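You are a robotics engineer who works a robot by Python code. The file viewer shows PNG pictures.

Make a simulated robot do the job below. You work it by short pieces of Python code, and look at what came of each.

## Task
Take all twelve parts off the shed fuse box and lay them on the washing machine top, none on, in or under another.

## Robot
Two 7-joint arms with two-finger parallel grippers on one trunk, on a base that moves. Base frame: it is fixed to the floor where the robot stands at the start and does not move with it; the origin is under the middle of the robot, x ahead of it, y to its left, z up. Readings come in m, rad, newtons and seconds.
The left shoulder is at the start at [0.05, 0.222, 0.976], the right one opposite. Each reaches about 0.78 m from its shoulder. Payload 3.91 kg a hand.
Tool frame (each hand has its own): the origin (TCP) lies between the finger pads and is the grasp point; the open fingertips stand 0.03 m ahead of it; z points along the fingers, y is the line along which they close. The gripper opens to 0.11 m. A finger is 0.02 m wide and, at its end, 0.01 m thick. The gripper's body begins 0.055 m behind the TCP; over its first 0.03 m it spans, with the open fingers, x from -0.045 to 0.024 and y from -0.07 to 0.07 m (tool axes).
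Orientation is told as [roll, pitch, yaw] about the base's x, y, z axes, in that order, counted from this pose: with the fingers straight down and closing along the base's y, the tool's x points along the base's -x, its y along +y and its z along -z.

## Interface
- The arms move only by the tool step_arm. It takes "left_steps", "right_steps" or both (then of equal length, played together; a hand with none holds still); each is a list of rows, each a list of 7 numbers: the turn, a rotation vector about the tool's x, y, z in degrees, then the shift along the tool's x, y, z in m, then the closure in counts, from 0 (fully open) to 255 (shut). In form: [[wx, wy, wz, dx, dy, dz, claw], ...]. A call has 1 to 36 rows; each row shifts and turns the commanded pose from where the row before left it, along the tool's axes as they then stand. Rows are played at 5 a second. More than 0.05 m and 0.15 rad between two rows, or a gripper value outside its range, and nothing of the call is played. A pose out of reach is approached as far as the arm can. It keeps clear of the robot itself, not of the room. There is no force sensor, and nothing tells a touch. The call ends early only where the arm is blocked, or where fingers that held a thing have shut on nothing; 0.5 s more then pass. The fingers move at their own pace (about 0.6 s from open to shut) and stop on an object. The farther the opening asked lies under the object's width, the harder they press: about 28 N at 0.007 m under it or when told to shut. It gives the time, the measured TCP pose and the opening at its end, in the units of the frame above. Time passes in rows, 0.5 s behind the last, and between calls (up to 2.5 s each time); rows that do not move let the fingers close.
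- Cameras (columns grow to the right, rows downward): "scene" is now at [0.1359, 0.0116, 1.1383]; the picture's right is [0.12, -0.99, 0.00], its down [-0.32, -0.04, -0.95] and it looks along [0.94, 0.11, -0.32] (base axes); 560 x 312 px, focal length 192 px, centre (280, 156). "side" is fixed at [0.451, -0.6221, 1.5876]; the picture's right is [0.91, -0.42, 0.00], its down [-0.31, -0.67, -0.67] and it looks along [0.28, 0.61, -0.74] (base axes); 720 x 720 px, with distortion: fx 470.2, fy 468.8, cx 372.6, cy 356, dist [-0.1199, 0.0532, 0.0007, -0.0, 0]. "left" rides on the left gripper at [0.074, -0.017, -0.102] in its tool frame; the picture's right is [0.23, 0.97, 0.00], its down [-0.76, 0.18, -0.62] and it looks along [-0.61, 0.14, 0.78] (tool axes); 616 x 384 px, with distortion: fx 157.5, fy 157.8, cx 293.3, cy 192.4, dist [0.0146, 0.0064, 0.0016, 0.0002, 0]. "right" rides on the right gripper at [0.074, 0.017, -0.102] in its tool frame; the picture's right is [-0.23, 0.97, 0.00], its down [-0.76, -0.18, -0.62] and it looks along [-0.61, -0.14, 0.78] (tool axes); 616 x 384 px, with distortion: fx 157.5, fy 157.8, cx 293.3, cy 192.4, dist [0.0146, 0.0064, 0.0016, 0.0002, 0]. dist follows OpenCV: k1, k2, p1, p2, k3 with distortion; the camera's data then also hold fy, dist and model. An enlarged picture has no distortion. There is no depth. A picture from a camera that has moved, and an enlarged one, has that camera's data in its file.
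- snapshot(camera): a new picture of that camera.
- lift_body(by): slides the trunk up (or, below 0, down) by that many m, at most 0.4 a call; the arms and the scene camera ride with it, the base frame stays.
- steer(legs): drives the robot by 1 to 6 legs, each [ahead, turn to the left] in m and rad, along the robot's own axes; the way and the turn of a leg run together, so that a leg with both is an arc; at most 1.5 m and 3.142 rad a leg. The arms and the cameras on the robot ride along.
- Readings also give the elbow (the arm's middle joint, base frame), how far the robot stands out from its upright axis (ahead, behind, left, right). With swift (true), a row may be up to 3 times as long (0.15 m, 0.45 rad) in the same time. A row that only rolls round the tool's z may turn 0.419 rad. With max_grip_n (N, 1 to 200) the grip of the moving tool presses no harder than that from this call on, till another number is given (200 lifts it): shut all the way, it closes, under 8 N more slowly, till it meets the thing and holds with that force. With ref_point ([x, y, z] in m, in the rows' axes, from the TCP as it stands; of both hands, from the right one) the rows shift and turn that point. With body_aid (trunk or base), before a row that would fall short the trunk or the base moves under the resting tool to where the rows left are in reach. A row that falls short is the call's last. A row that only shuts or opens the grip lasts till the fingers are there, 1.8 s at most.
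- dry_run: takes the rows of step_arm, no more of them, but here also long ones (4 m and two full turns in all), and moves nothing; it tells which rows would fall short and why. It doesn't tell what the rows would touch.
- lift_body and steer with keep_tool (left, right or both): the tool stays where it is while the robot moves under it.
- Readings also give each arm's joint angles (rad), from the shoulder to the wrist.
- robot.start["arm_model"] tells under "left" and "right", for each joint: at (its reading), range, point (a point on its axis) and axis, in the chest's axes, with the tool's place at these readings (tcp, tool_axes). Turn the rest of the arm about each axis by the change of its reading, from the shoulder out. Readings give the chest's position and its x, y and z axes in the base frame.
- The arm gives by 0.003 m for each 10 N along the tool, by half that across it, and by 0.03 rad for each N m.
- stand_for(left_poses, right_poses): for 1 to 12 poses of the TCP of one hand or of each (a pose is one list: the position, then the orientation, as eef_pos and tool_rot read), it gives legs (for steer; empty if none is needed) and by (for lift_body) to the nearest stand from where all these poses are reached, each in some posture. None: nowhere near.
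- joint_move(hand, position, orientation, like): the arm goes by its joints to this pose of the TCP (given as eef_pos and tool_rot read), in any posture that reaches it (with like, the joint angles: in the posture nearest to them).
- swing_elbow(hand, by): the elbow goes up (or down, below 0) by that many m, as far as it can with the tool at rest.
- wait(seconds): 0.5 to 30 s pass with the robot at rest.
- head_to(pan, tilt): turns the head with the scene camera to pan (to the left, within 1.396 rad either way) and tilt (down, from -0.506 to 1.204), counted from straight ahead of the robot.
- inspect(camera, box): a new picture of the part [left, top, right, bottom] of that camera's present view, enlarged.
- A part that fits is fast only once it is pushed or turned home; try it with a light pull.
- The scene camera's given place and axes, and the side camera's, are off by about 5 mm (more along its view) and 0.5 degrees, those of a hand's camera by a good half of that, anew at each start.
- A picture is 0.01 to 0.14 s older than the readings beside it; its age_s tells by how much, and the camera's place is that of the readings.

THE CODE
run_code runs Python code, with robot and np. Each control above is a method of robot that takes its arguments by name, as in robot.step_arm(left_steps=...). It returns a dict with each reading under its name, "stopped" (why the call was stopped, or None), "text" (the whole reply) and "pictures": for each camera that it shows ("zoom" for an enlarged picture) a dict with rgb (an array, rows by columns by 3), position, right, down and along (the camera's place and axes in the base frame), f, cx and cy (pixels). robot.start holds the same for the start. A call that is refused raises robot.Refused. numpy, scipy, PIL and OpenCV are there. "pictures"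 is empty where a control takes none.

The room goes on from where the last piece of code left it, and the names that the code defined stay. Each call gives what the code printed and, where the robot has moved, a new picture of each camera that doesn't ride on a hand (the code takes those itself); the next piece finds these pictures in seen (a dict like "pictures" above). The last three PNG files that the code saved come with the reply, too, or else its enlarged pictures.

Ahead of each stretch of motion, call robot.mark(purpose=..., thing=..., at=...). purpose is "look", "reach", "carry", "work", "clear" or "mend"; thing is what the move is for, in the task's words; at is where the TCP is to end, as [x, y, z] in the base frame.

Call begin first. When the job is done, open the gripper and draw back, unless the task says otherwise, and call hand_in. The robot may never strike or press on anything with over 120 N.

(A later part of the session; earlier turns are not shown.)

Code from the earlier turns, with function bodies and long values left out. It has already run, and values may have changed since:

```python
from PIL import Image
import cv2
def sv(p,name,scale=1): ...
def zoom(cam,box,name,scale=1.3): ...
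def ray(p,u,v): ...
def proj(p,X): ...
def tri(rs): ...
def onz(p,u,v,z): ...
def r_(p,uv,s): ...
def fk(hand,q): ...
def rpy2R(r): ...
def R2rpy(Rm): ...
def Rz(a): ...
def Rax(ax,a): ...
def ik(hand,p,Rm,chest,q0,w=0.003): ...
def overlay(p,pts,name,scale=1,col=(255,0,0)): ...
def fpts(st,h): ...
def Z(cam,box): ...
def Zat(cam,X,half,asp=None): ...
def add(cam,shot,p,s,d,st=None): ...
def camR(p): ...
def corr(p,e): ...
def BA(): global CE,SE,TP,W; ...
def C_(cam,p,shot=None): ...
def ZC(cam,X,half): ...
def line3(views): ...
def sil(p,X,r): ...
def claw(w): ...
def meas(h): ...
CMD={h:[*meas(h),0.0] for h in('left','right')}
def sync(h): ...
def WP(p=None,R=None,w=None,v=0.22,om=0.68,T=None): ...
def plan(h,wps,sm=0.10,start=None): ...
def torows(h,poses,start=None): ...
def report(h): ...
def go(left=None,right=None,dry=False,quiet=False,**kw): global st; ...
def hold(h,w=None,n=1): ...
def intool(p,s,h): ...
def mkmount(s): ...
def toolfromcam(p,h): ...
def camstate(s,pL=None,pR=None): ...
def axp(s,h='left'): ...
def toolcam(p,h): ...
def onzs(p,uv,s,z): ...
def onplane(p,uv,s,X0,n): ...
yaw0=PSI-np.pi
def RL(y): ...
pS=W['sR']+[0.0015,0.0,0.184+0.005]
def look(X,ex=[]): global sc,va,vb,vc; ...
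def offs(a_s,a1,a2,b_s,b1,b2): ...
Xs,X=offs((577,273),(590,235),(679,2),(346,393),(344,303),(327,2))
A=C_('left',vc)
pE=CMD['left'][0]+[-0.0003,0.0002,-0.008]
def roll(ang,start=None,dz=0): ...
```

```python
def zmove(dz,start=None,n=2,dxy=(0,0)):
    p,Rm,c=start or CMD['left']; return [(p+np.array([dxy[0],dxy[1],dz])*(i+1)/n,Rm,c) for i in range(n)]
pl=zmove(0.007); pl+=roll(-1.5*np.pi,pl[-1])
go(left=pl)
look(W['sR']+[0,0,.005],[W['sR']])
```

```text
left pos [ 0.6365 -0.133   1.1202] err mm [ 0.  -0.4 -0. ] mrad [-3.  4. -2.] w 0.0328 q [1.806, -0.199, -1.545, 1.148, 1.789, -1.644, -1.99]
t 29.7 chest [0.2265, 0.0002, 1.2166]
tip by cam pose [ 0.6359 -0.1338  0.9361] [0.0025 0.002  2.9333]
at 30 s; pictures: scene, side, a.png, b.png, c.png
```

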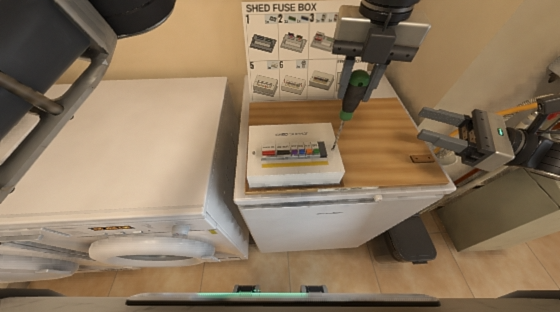

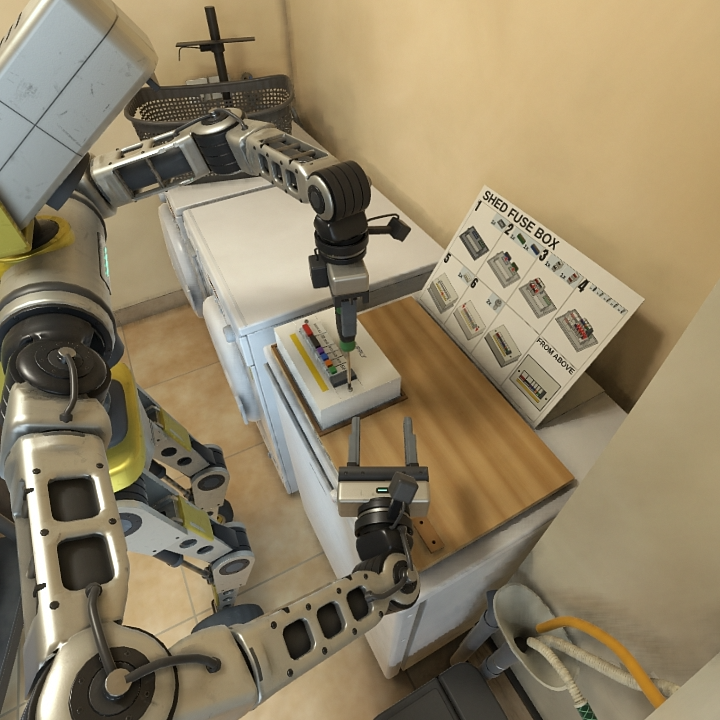

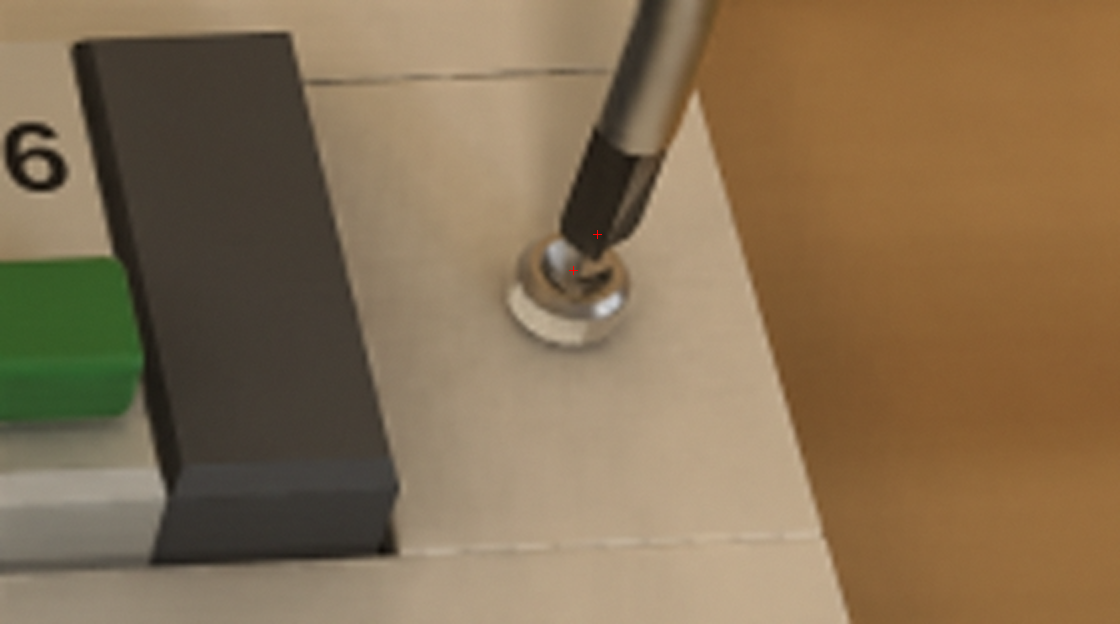

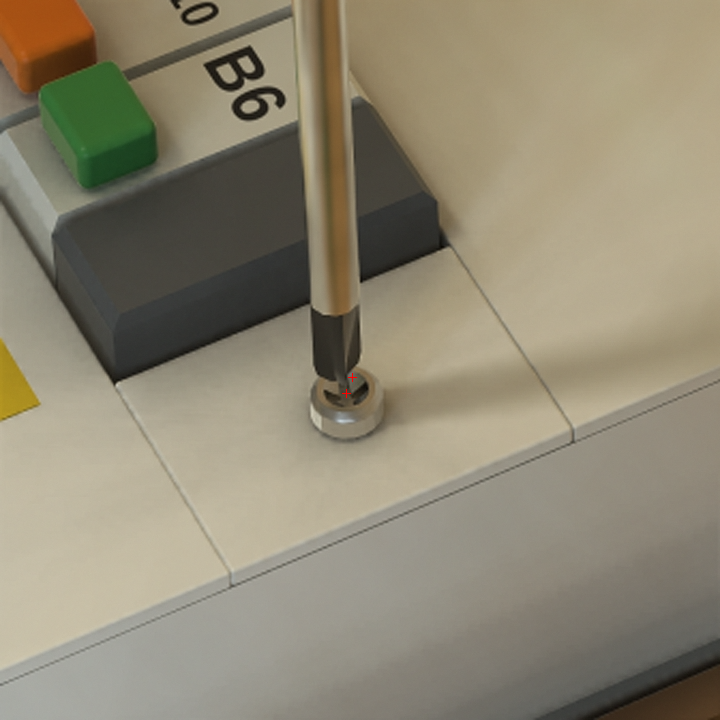

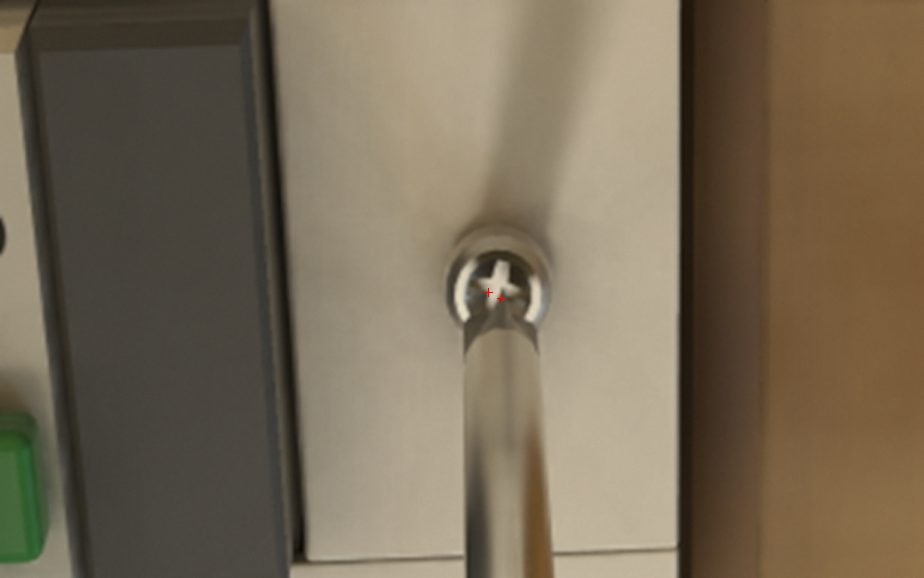

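```python
def stroke(back=True,dxy=(0,0),down=0.0065,up=0.007,ang=1.5*np.pi):
    pl=roll(-1.5*np.pi) if back else []
    pl+=zmove(-down,pl[-1] if pl else None,dxy=dxy); pl+=roll(ang,pl[-1]); pl+=zmove(up,pl[-1])
    go(left=pl)
HIST=[]
def peek(X,name='a.png'):
    ims=[]
    for cam,half in(('side',15),('scene',17),('right',15),('left',18)):
        p=C_(cam,Zat(cam,X,half),1 if cam=='scene' else None); u,v=proj(p,X); k=p['f']/((X-p['position'])@p['along']); r=0.012*k
        ims.append(cv2.resize(cv2.getRectSubPix(p['rgb'],(int(2*r),int(2*r)),(float(u),float(v))),(360,360),interpolation=cv2.INTER_CUBIC))
    HIST.append(np.hstack(ims))
def showh(n): Image.fromarray(np.vstack(HIST[-n:])).save('a.png')
XR=W['sR']+[0,0,.003]
peek(XR)
stroke(back=False,dxy=(0.0004,0.0002)); peek(XR); showh(2)
```

```text
left pos [ 0.6375 -0.1318  1.1201] err mm [ 0.6  0.6 -0.6] mrad [-7.  3. -3.] w 0.0328 q [2.077, -0.236, -1.915, 1.152, 2.218, -1.391, 2.604]
t 33.4 chest [0.2265, 0.0002, 1.2169]
at 33 s; pictures: scene, side, a.png
```

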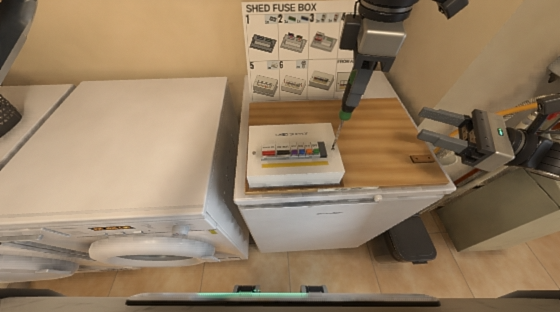

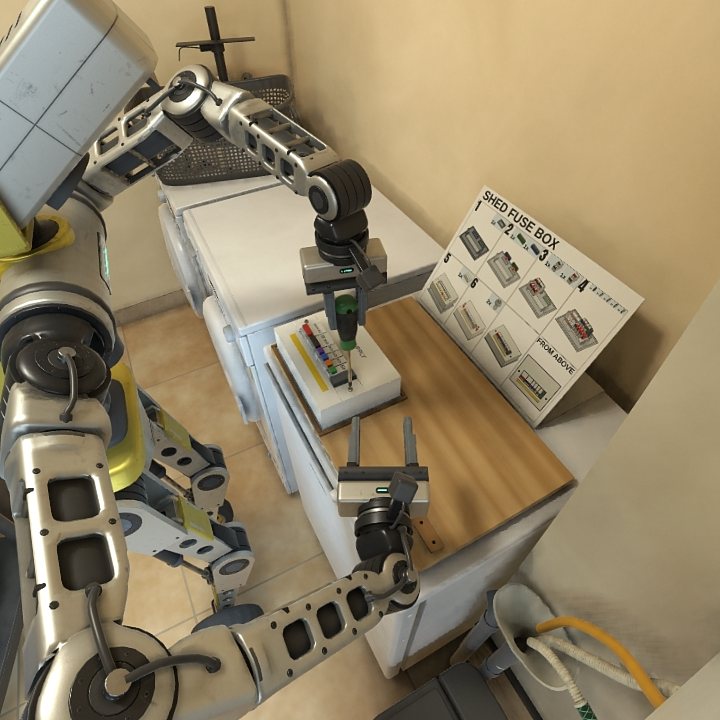

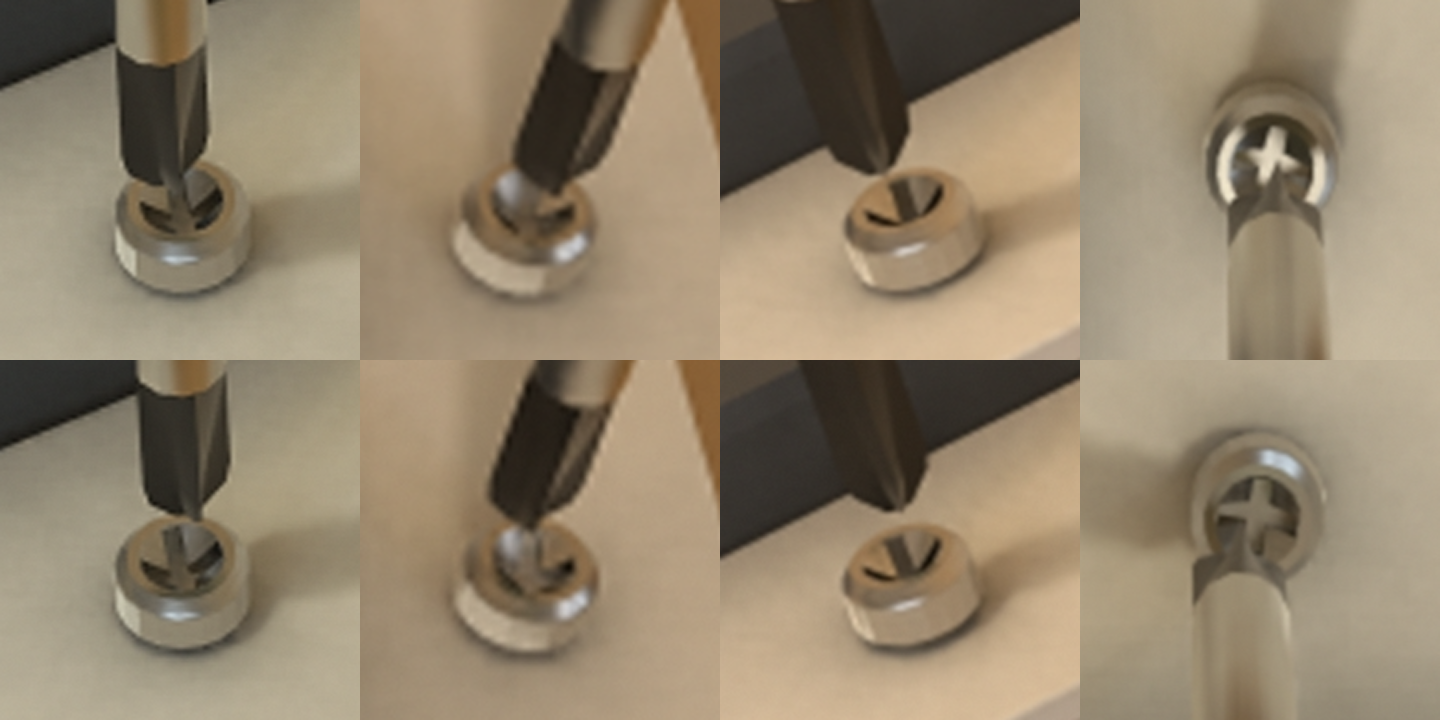

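```python
def track(prev,cur,y0,x0=112,x1=255):
    g=lambda im:cv2.GaussianBlur(cv2.cvtColor(im[:,:360],cv2.COLOR_RGB2GRAY).astype(np.float32),(0,0),1.2)
    y=int(round(y0)); T=g(prev)[y-38:y-6,x0:x1]; r=cv2.matchTemplate(g(cur),T,cv2.TM_CCOEFF_NORMED)
    _,m,_,(u,v)=cv2.minMaxLoc(r); dv=0
    if 0<v<r.shape[0]-1: dv=0.5*(r[v-1,u]-r[v+1,u])/(r[v-1,u]-2*r[v,u]+r[v+1,u])
    return v+dv-(y-38),u-x0,m
print(track(HIST[-2],HIST[-1],291)); ybot=286.5; NS=2
for i in range(2):
    stroke(); NS+=1; peek(XR); dy,dx,m=track(HIST[-2],HIST[-1],ybot); ybot+=dy; print(NS,'rise mm',-dy/9.4,dx,m)
    if not(0.3<-dy/9.4<0.75) or m<0.85: break
showh(3)
```

```text
(np.float32(-3.5550995), 1, 0.9670701622962952)
left pos [ 0.6367 -0.1317  1.1195] err mm [-0.2  0.7 -1.7] mrad [-4.  3.  4.] w 0.0328 q [2.061, -0.237, -1.894, 1.147, 2.194, -1.407, 2.62]
t 39.3 chest [0.2259, 0.0003, 1.2169]
3 rise mm 0.37863225 0 0.9856724143028259
left pos [ 0.6363 -0.1339  1.121 ] err mm [-0.6 -1.5 -0.7] mrad [2. 6. 5.] w 0.0328 q [2.047, -0.237, -1.873, 1.136, 2.171, -1.429, 2.627]
t 45.2 chest [0.2259, 0.0003, 1.2165]
4 rise mm 0.5593353 0 0.9864431023597717
at 45 s; pictures: scene, side, a.png
```

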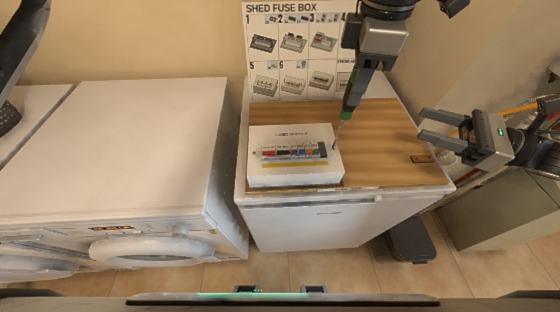

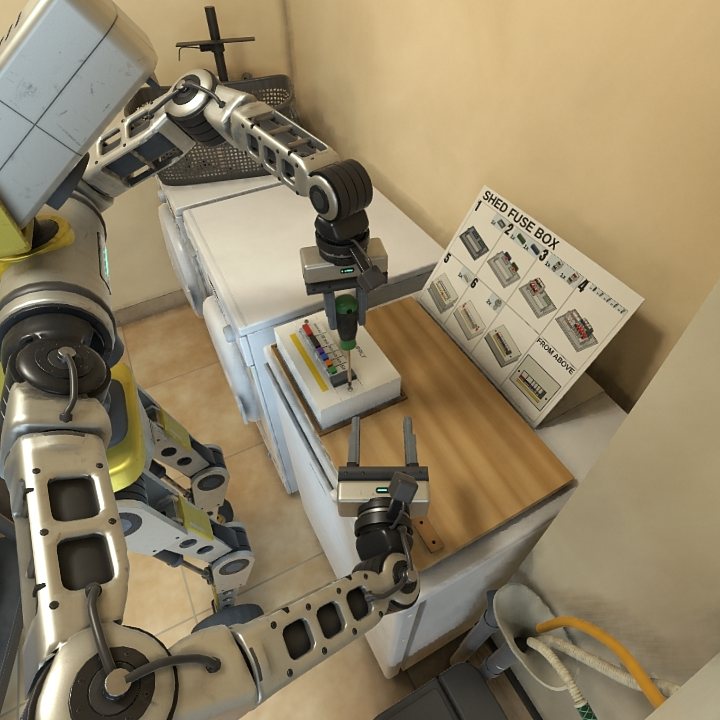

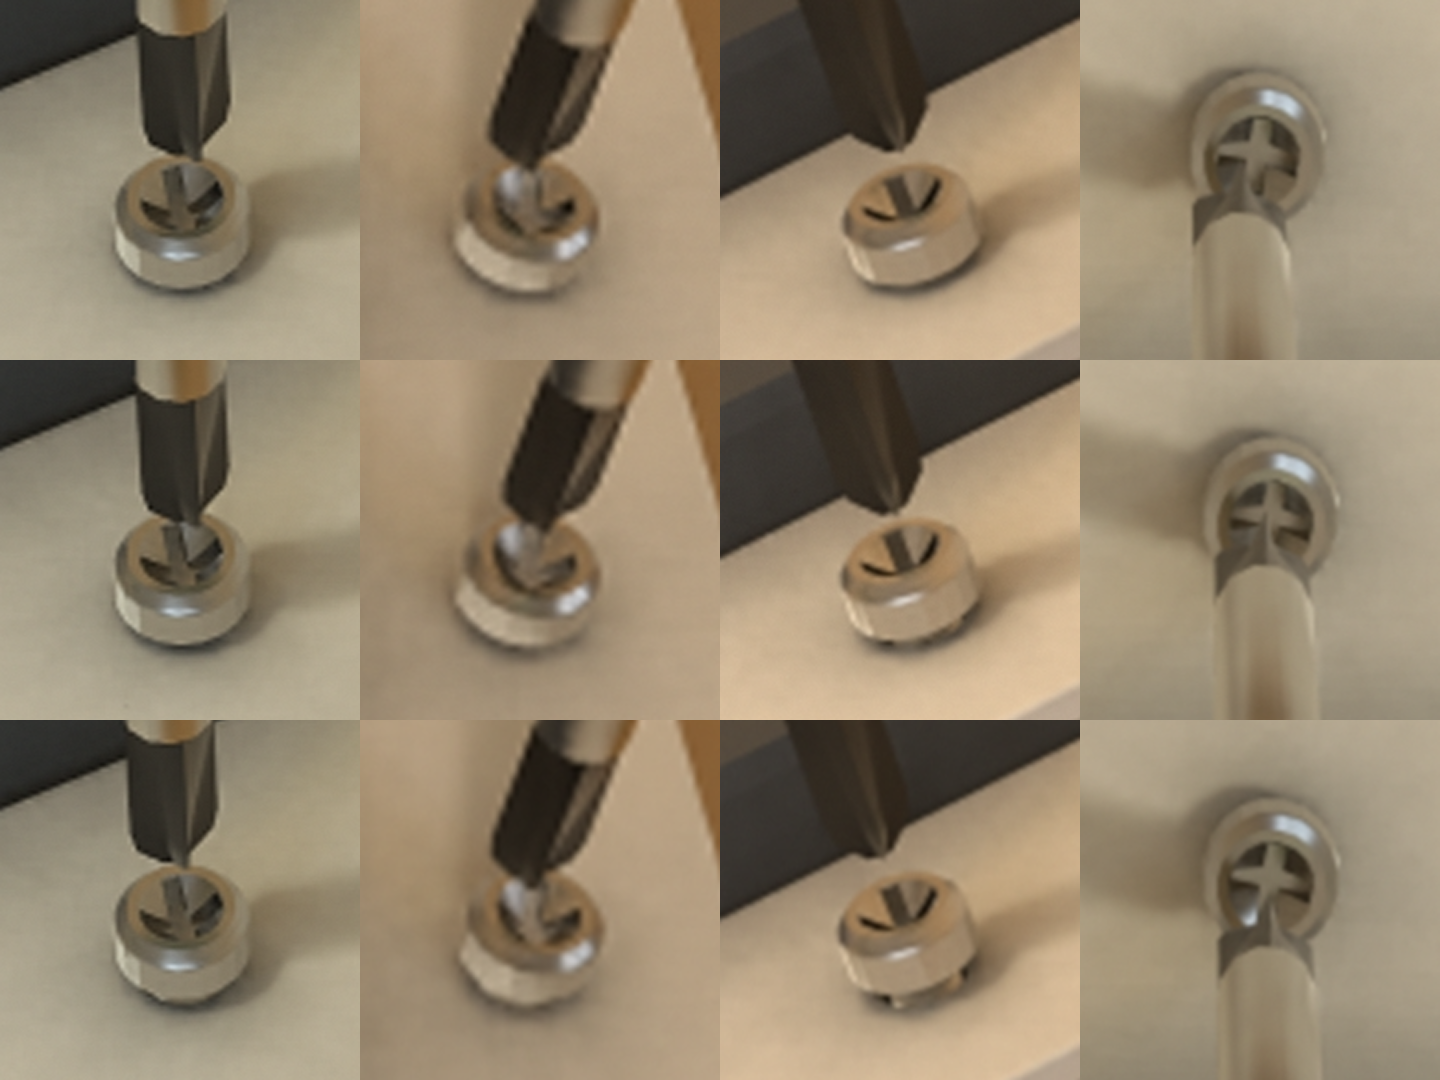

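```python
for i in range(3):
    stroke(); NS+=1; peek(XR); dy,dx,m=track(HIST[-2],HIST[-1],ybot); ybot+=dy; print(NS,'rise mm',-dy/9.4,dx,m)
    if not(0.3<-dy/9.4<0.75) or m<0.85: break
showh(3)
```

```text
left pos [ 0.6363 -0.1321  1.1191] err mm [-0.6  0.3 -3.1] mrad [-2.  3.  1.] w 0.0328 q [2.037, -0.225, -1.85, 1.15, 2.145, -1.435, 2.639]
t 51.1 chest [0.2252, 0.0011, 1.2149]
5 rise mm 0.42110687 0 0.9931049942970276
left pos [ 0.6354 -0.1322  1.1222] err mm [-1.5  0.2 -0.5] mrad [1. 3. 7.] w 0.0328 q [2.032, -0.229, -1.843, 1.14, 2.138, -1.447, 2.639]
t 57.0 chest [0.2267, 0.0005, 1.2156]
6 rise mm 0.40841448 0 0.9830365777015686
left pos [ 0.6365 -0.1316  1.1234] err mm [-0.4  0.8  0.2] mrad [-4.  6.  3.] w 0.0328 q [2.014, -0.216, -1.815, 1.147, 2.108, -1.459, 2.649]
t 63.1 chest [0.2268, 0.0004, 1.2157]
7 rise mm 0.40926996 0 0.986325740814209
at 63 s; pictures: scene, side, a.png
```

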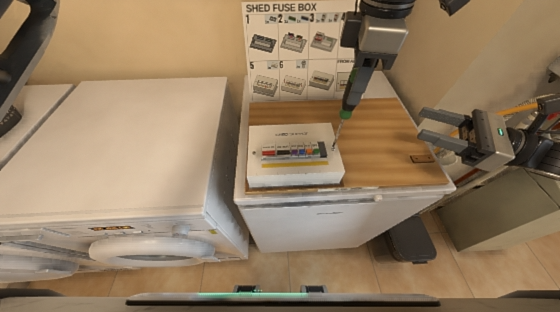

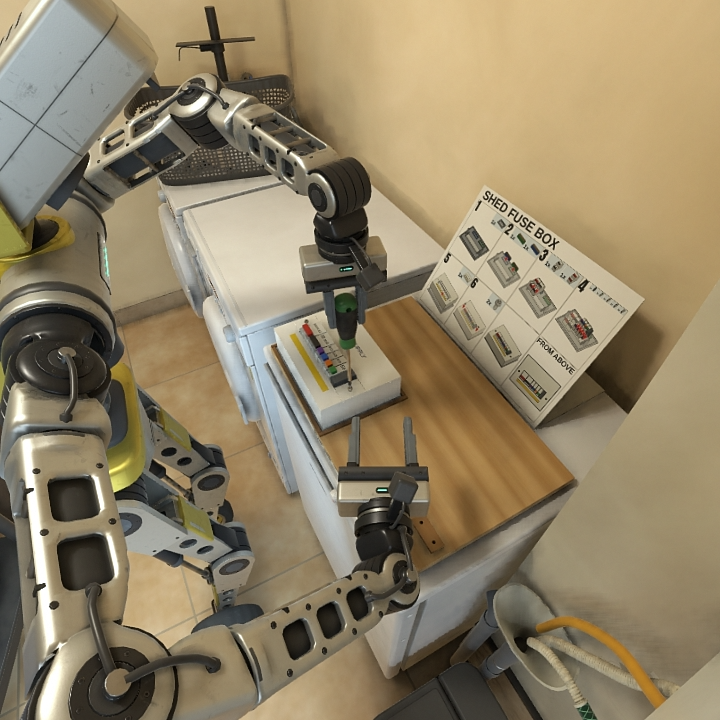

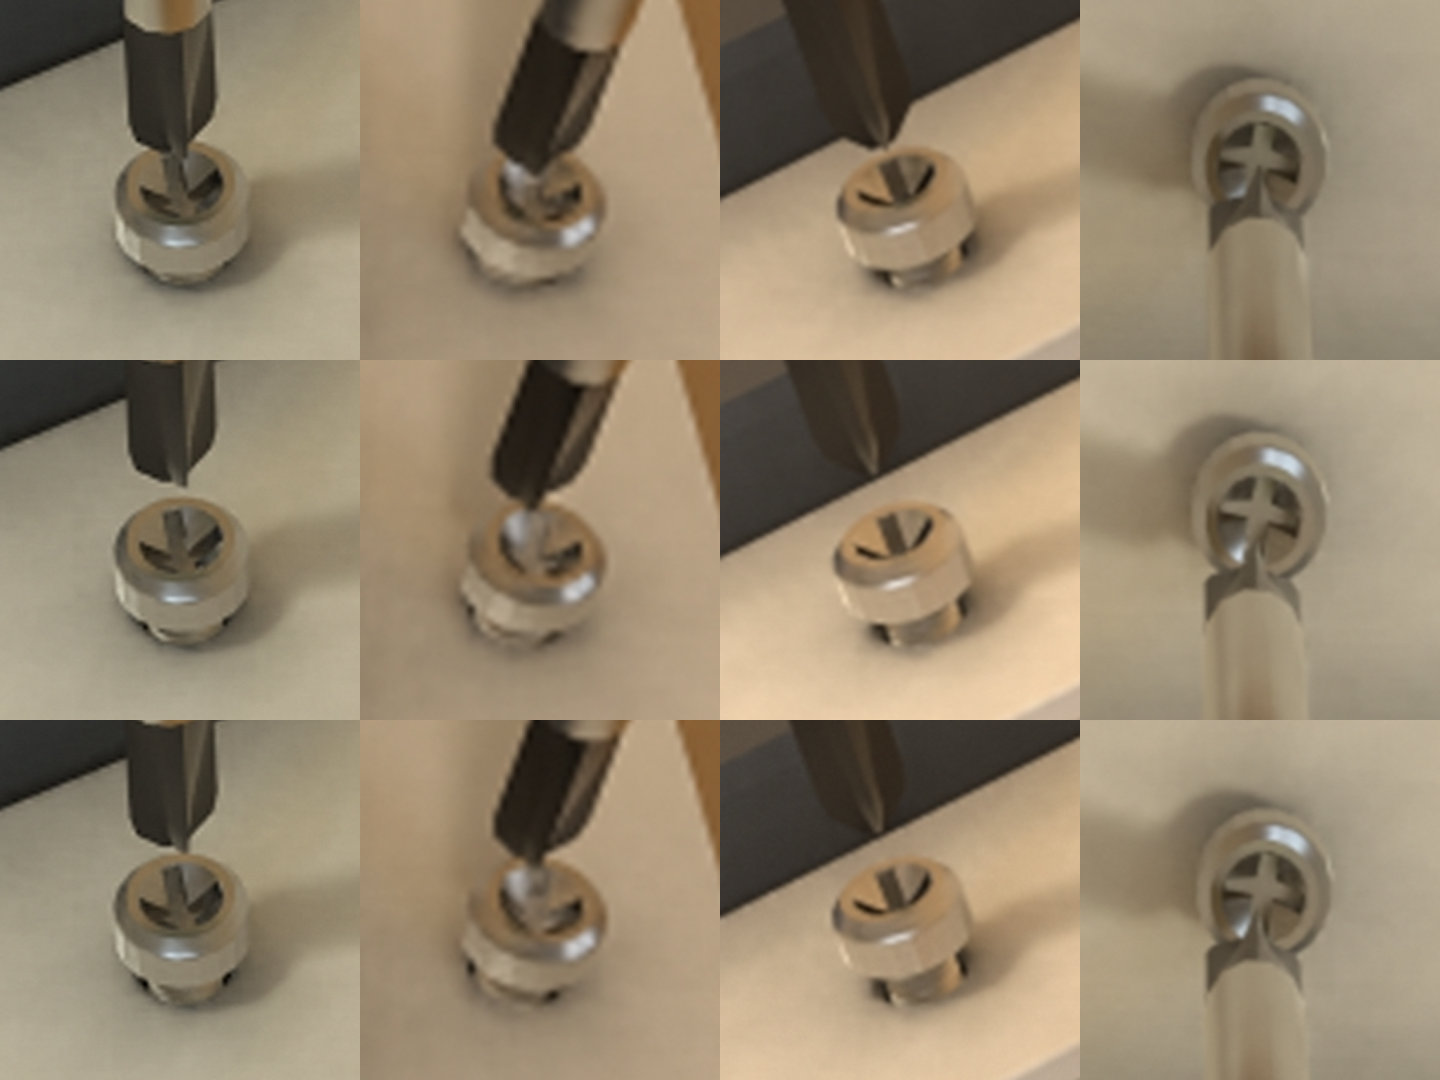

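```python
for i in range(4):
    stroke(); NS+=1; peek(XR); dy,dx,m=track(HIST[-2],HIST[-1],ybot); ybot+=dy; print(NS,'rise mm',-dy/9.4,dx,m)
    if not(0.3<-dy/9.4<0.75) or m<0.85: break
showh(min(3,i+2))
```

```text
left pos [ 0.6363 -0.1313  1.1236] err mm [-0.6  1.1 -0.1] mrad [-4.  6. -1.] w 0.0328 q [1.998, -0.216, -1.794, 1.145, 2.084, -1.473, 2.653]
t 68.9 chest [0.2267, 0.0003, 1.2162]
8 rise mm 0.5075155 0 0.9722898602485657
left pos [ 0.6363 -0.1324  1.1237] err mm [-0.6  0.  -0.5] mrad [1. 3. 5.] w 0.0328 q [1.99, -0.216, -1.778, 1.141, 2.066, -1.487, 2.662]
t 74.9 chest [0.2268, 0.0004, 1.216]
9 rise mm -0.021818446 -1 0.9859048128128052
at 75 s; pictures: scene, side, a.png
```

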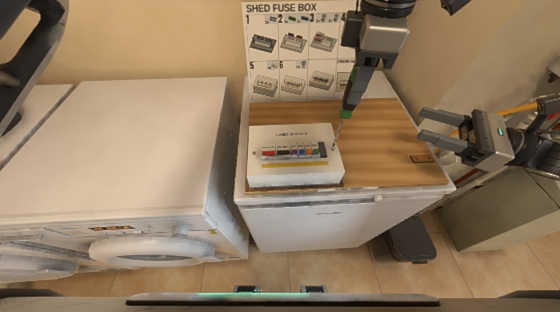

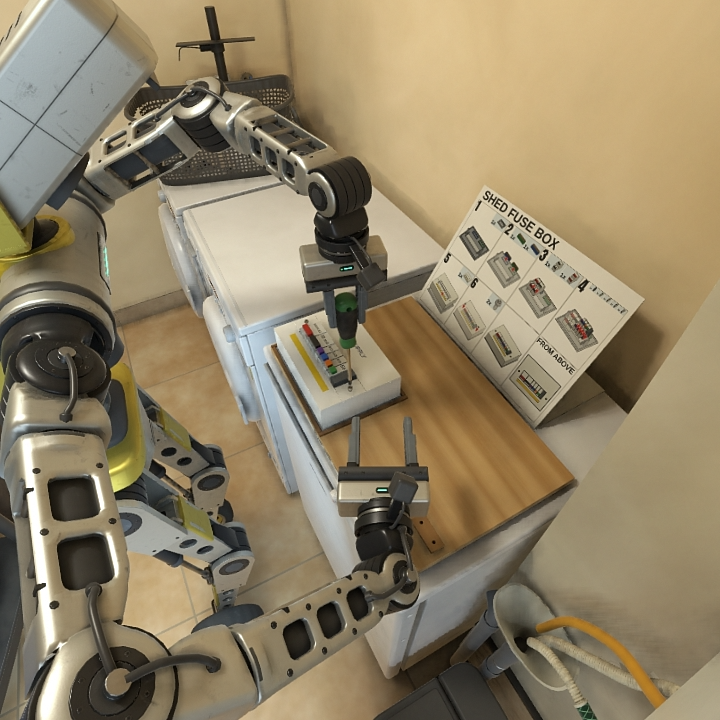

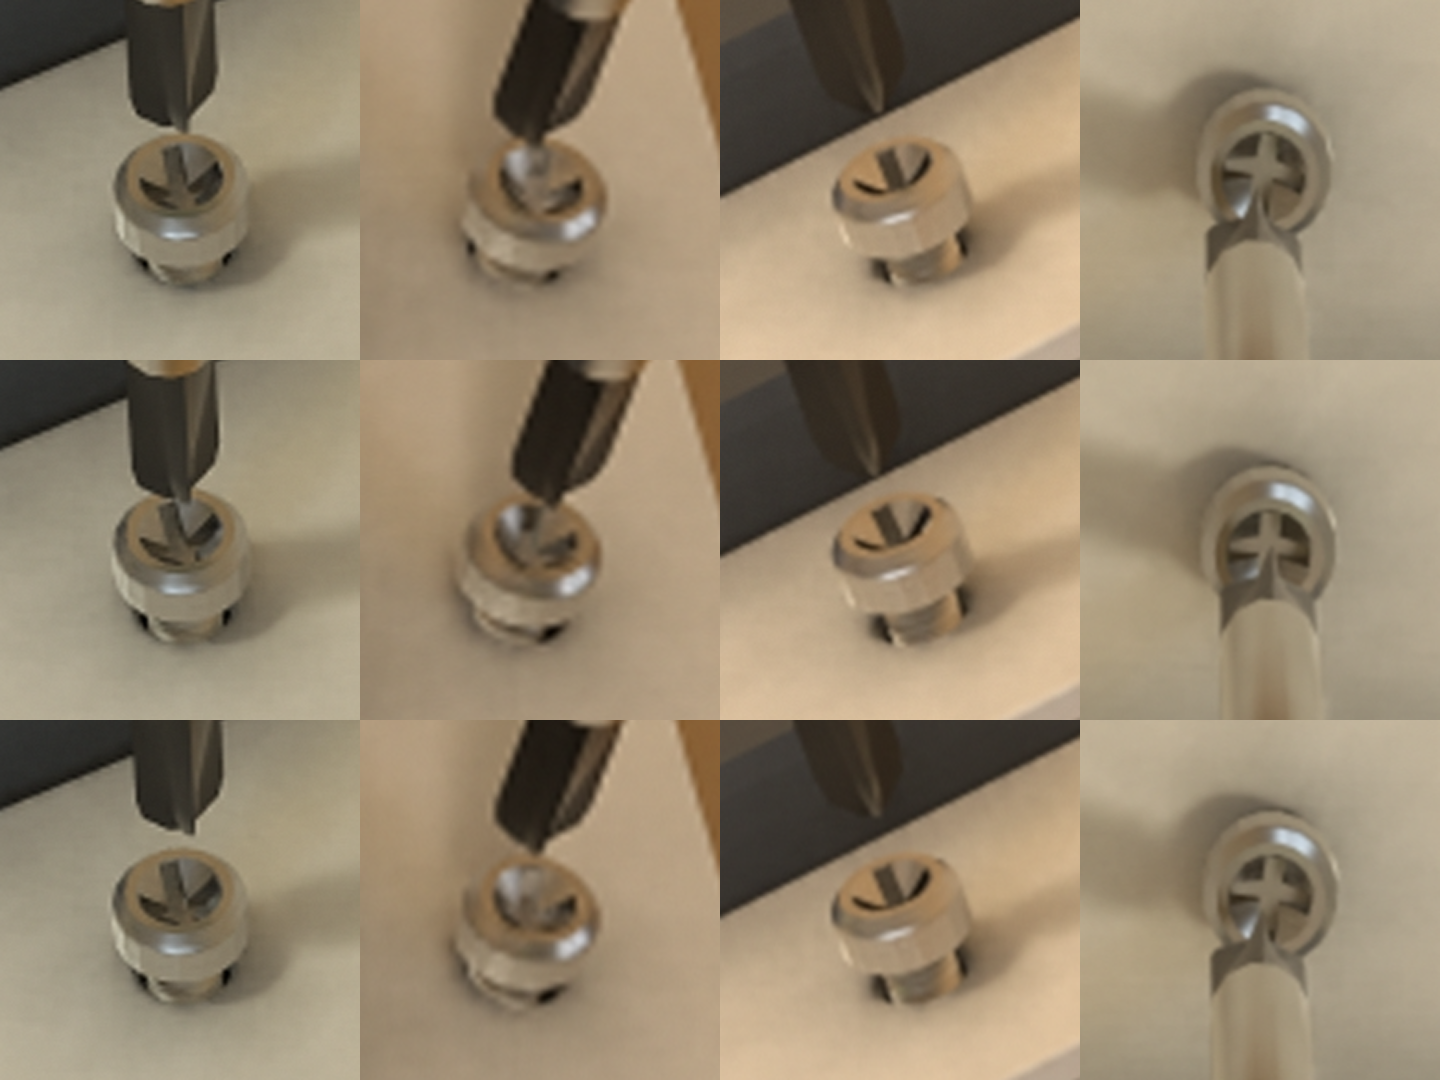

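```python
p=CMD['left'][0]; pS2=np.r_[p[:2]+(W['sL']-W['sR'])[:2]+[0.0002,0],pS[2]]
robot.mark(purpose='reach',thing='left cover screw',at=pS2.tolist())
y1=yaw0+4.45
pl=plan('left',[WP(p+[0,0,0.012],v=0.06),WP(p+[0,0.01,0.03],RL(y1-0.5),v=0.1,om=1.7),WP((p+pS2)/2+[0,0,0.035],RL(y1-2.2),om=1.7),WP(pS2+[0,-0.01,0.03],RL(yaw0+0.5),om=1.7),WP(pS2+[0,0,0.01],RL(yaw0),v=0.06,om=1.5),WP(pS2,v=0.03)])
go(left=pl,swift=True)
look(W['sL']+[0,0,.005],[W['sL']])
```

```text
left pos [0.6256 0.0667 1.1197] err mm [-0.   0.1 -1.5] mrad [-6.  5. -1.] w 0.0328 q [1.674, 0.468, -1.379, 1.813, 1.719, -1.775, -1.716]
t 78.7 chest [0.2268, 0.0003, 1.2161]
tip by cam pose [0.6248 0.0657 0.9372] [ 0.0054  0.0016 -3.0853]
at 79 s; pictures: scene, side, a.png, b.png, c.png
```

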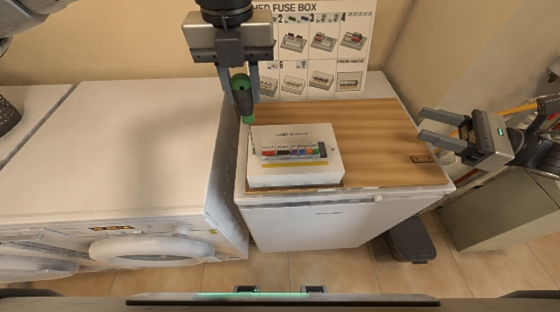

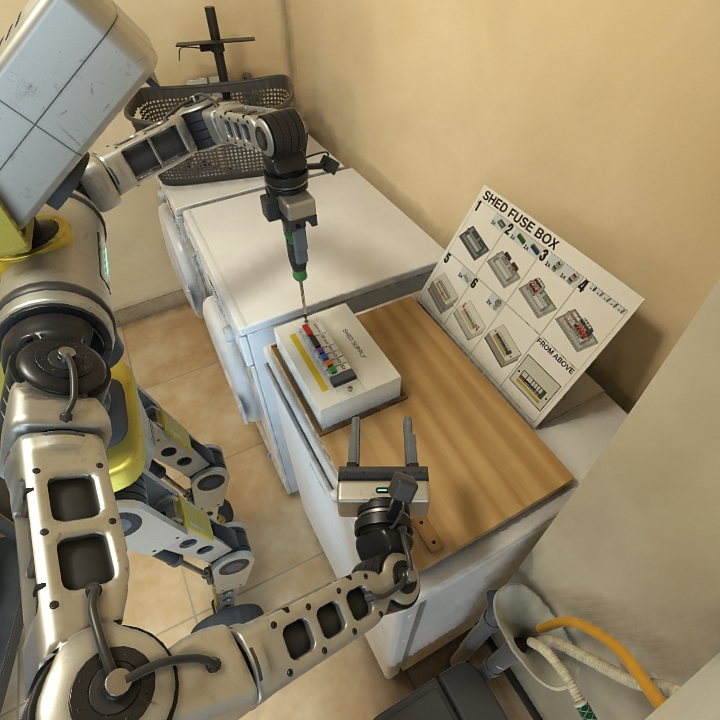

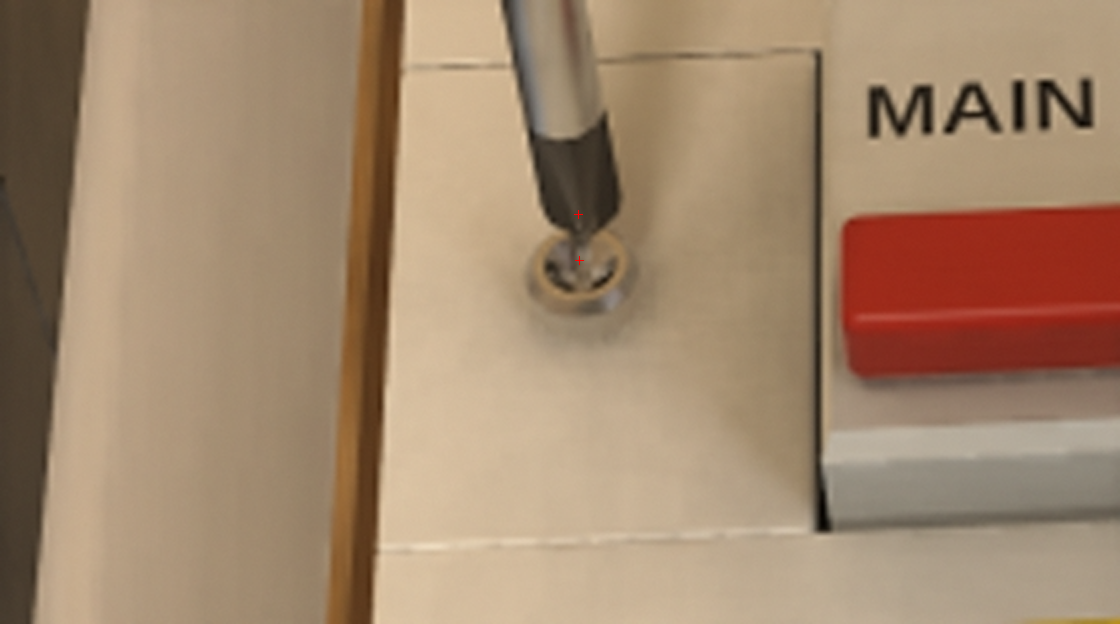

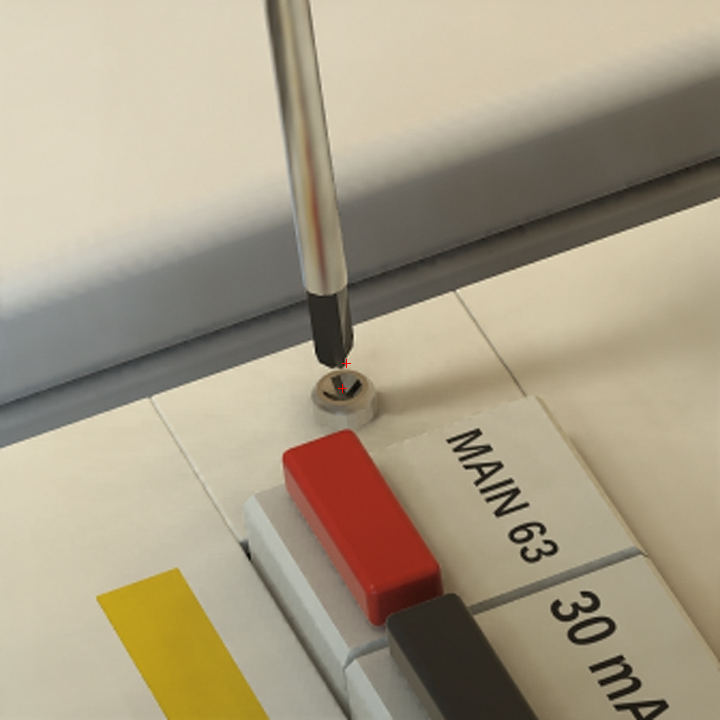

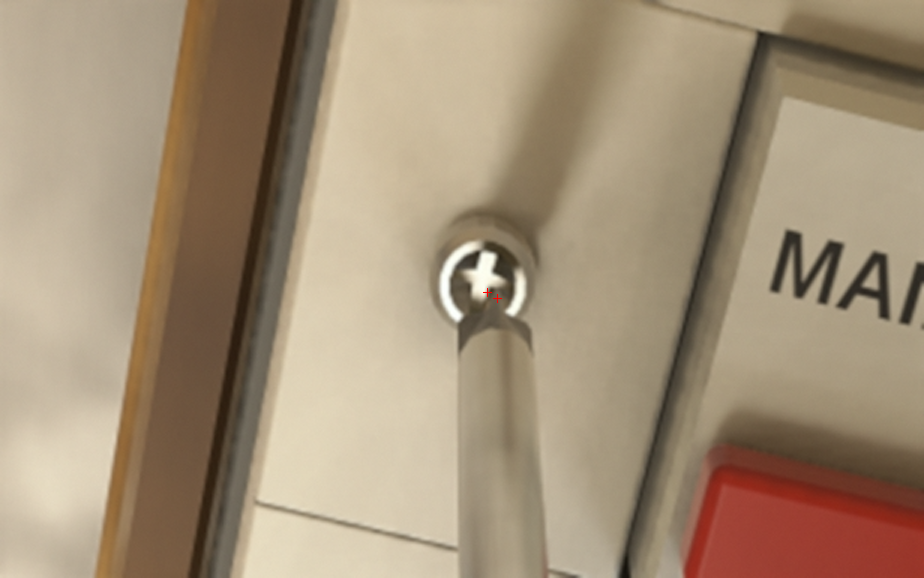

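```python
Xs,X=offs((582,263),(583,200),(545,2),(343,388),(327,292),(287,2))
XL=W['sL']+[0,0,.003]; peek(XL)
robot.mark(purpose='work',thing='left cover screw',at=(pS2-[0,0,.008]).tolist())
stroke(back=False,dxy=np.clip((Xs-X)[:2]*0.7,-.0006,.0006),down=0.008,up=0.0073,ang=4.6); peek(XL); NS=1
print(track(HIST[-2],HIST[-1],291)); showh(2)
```

```text
screw [0.6238 0.066  0.9324] [0.2, 0.2] axis [0.0057 0.0062 1.    ] axis-screw mm [-0.6011 -1.1953  0.    ]
left pos [0.6259 0.0672 1.1197] err mm [-0.1  0.  -0.8] mrad [-1.  5.  5.] w 0.0328 q [1.925, 0.475, -1.677, 1.81, 1.888, -1.555, 2.834]
t 82.2 chest [0.2266, 0.0002, 1.2161]
(np.float32(-3.9423828), 0, 0.9513733983039856)
at 82 s; pictures: scene, side, a.png
```

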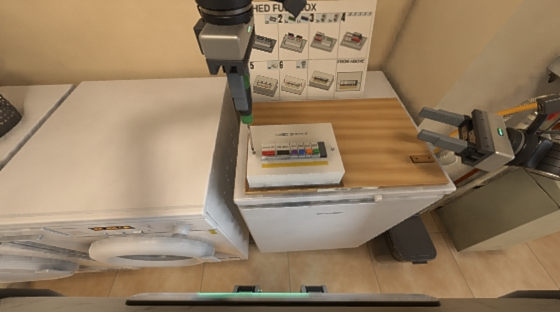

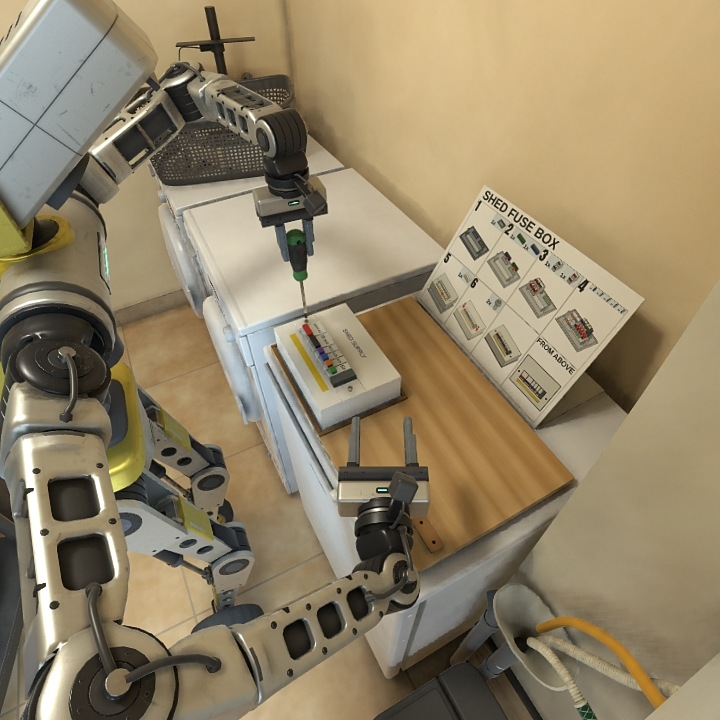

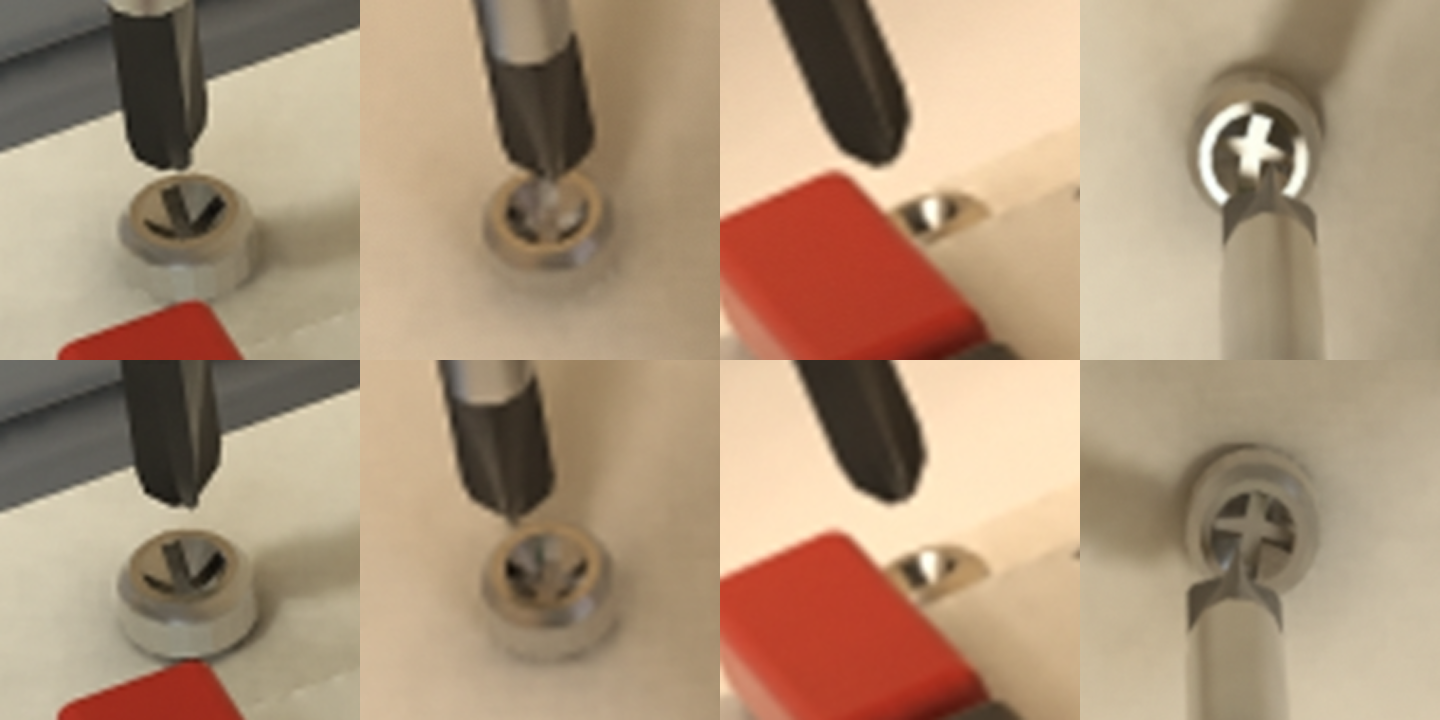

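```python
ybot=293
for i in range(7):
    stroke(); NS+=1; peek(XL); dy,dx,m=track(HIST[-2],HIST[-1],ybot,115,262); ybot+=dy; print(NS,'rise mm',-dy/11,dx,m)
    if not(0.28<-dy/11<0.75) or m<0.85: break
showh(3)
```

```text
left pos [0.6258 0.0664 1.1201] err mm [-0.2 -0.8 -0.9] mrad [-3.  6.  2.] w 0.0328 q [1.904, 0.478, -1.653, 1.812, 1.878, -1.571, 2.84]
t 88.1 chest [0.2267, 0.0003, 1.2157]
2 rise mm 0.6120203 0 0.9592890739440918
left pos [0.6253 0.0689 1.1208] err mm [-0.7  1.7 -0.7] mrad [-0. -0. -2.] w 0.0328 q [1.986, 0.471, -1.745, 1.815, 1.927, -1.506, 2.813]
t 94.0 chest [0.2267, 0.0002, 1.2156]
3 rise mm 0.5608271 0 0.9828078746795654
left pos [0.6254 0.0677 1.1218] err mm [-0.6  0.5 -0.2] mrad [4. 4. 4.] w 0.0328 q [1.97, 0.468, -1.724, 1.805, 1.922, -1.527, 2.82]
t 99.9 chest [0.2264, 0.0008, 1.2156]
4 rise mm 0.42282245 -1 0.9847711324691772
left pos [0.6251 0.068  1.1233] err mm [-0.9  0.8  0.8] mrad [3. 2. 4.] w 0.0328 q [1.936, 0.475, -1.681, 1.808, 1.895, -1.557, 2.834]
t 105.9 chest [0.2262, -0.0004, 1.2151]
5 rise mm 0.38139203 -1 0.9916471242904663
left pos [0.6249 0.068  1.123 ] err mm [-1.1  0.8 -0. ] mrad [-2.  4.  1.] w 0.0328 q [1.909, 0.478, -1.655, 1.812, 1.878, -1.573, 2.838]
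t 112.0 chest [0.2258, 0.0008, 1.2173]
6 rise mm 0.049399637 0 0.99409419298172
at 112 s; pictures: scene, side, a.png
```

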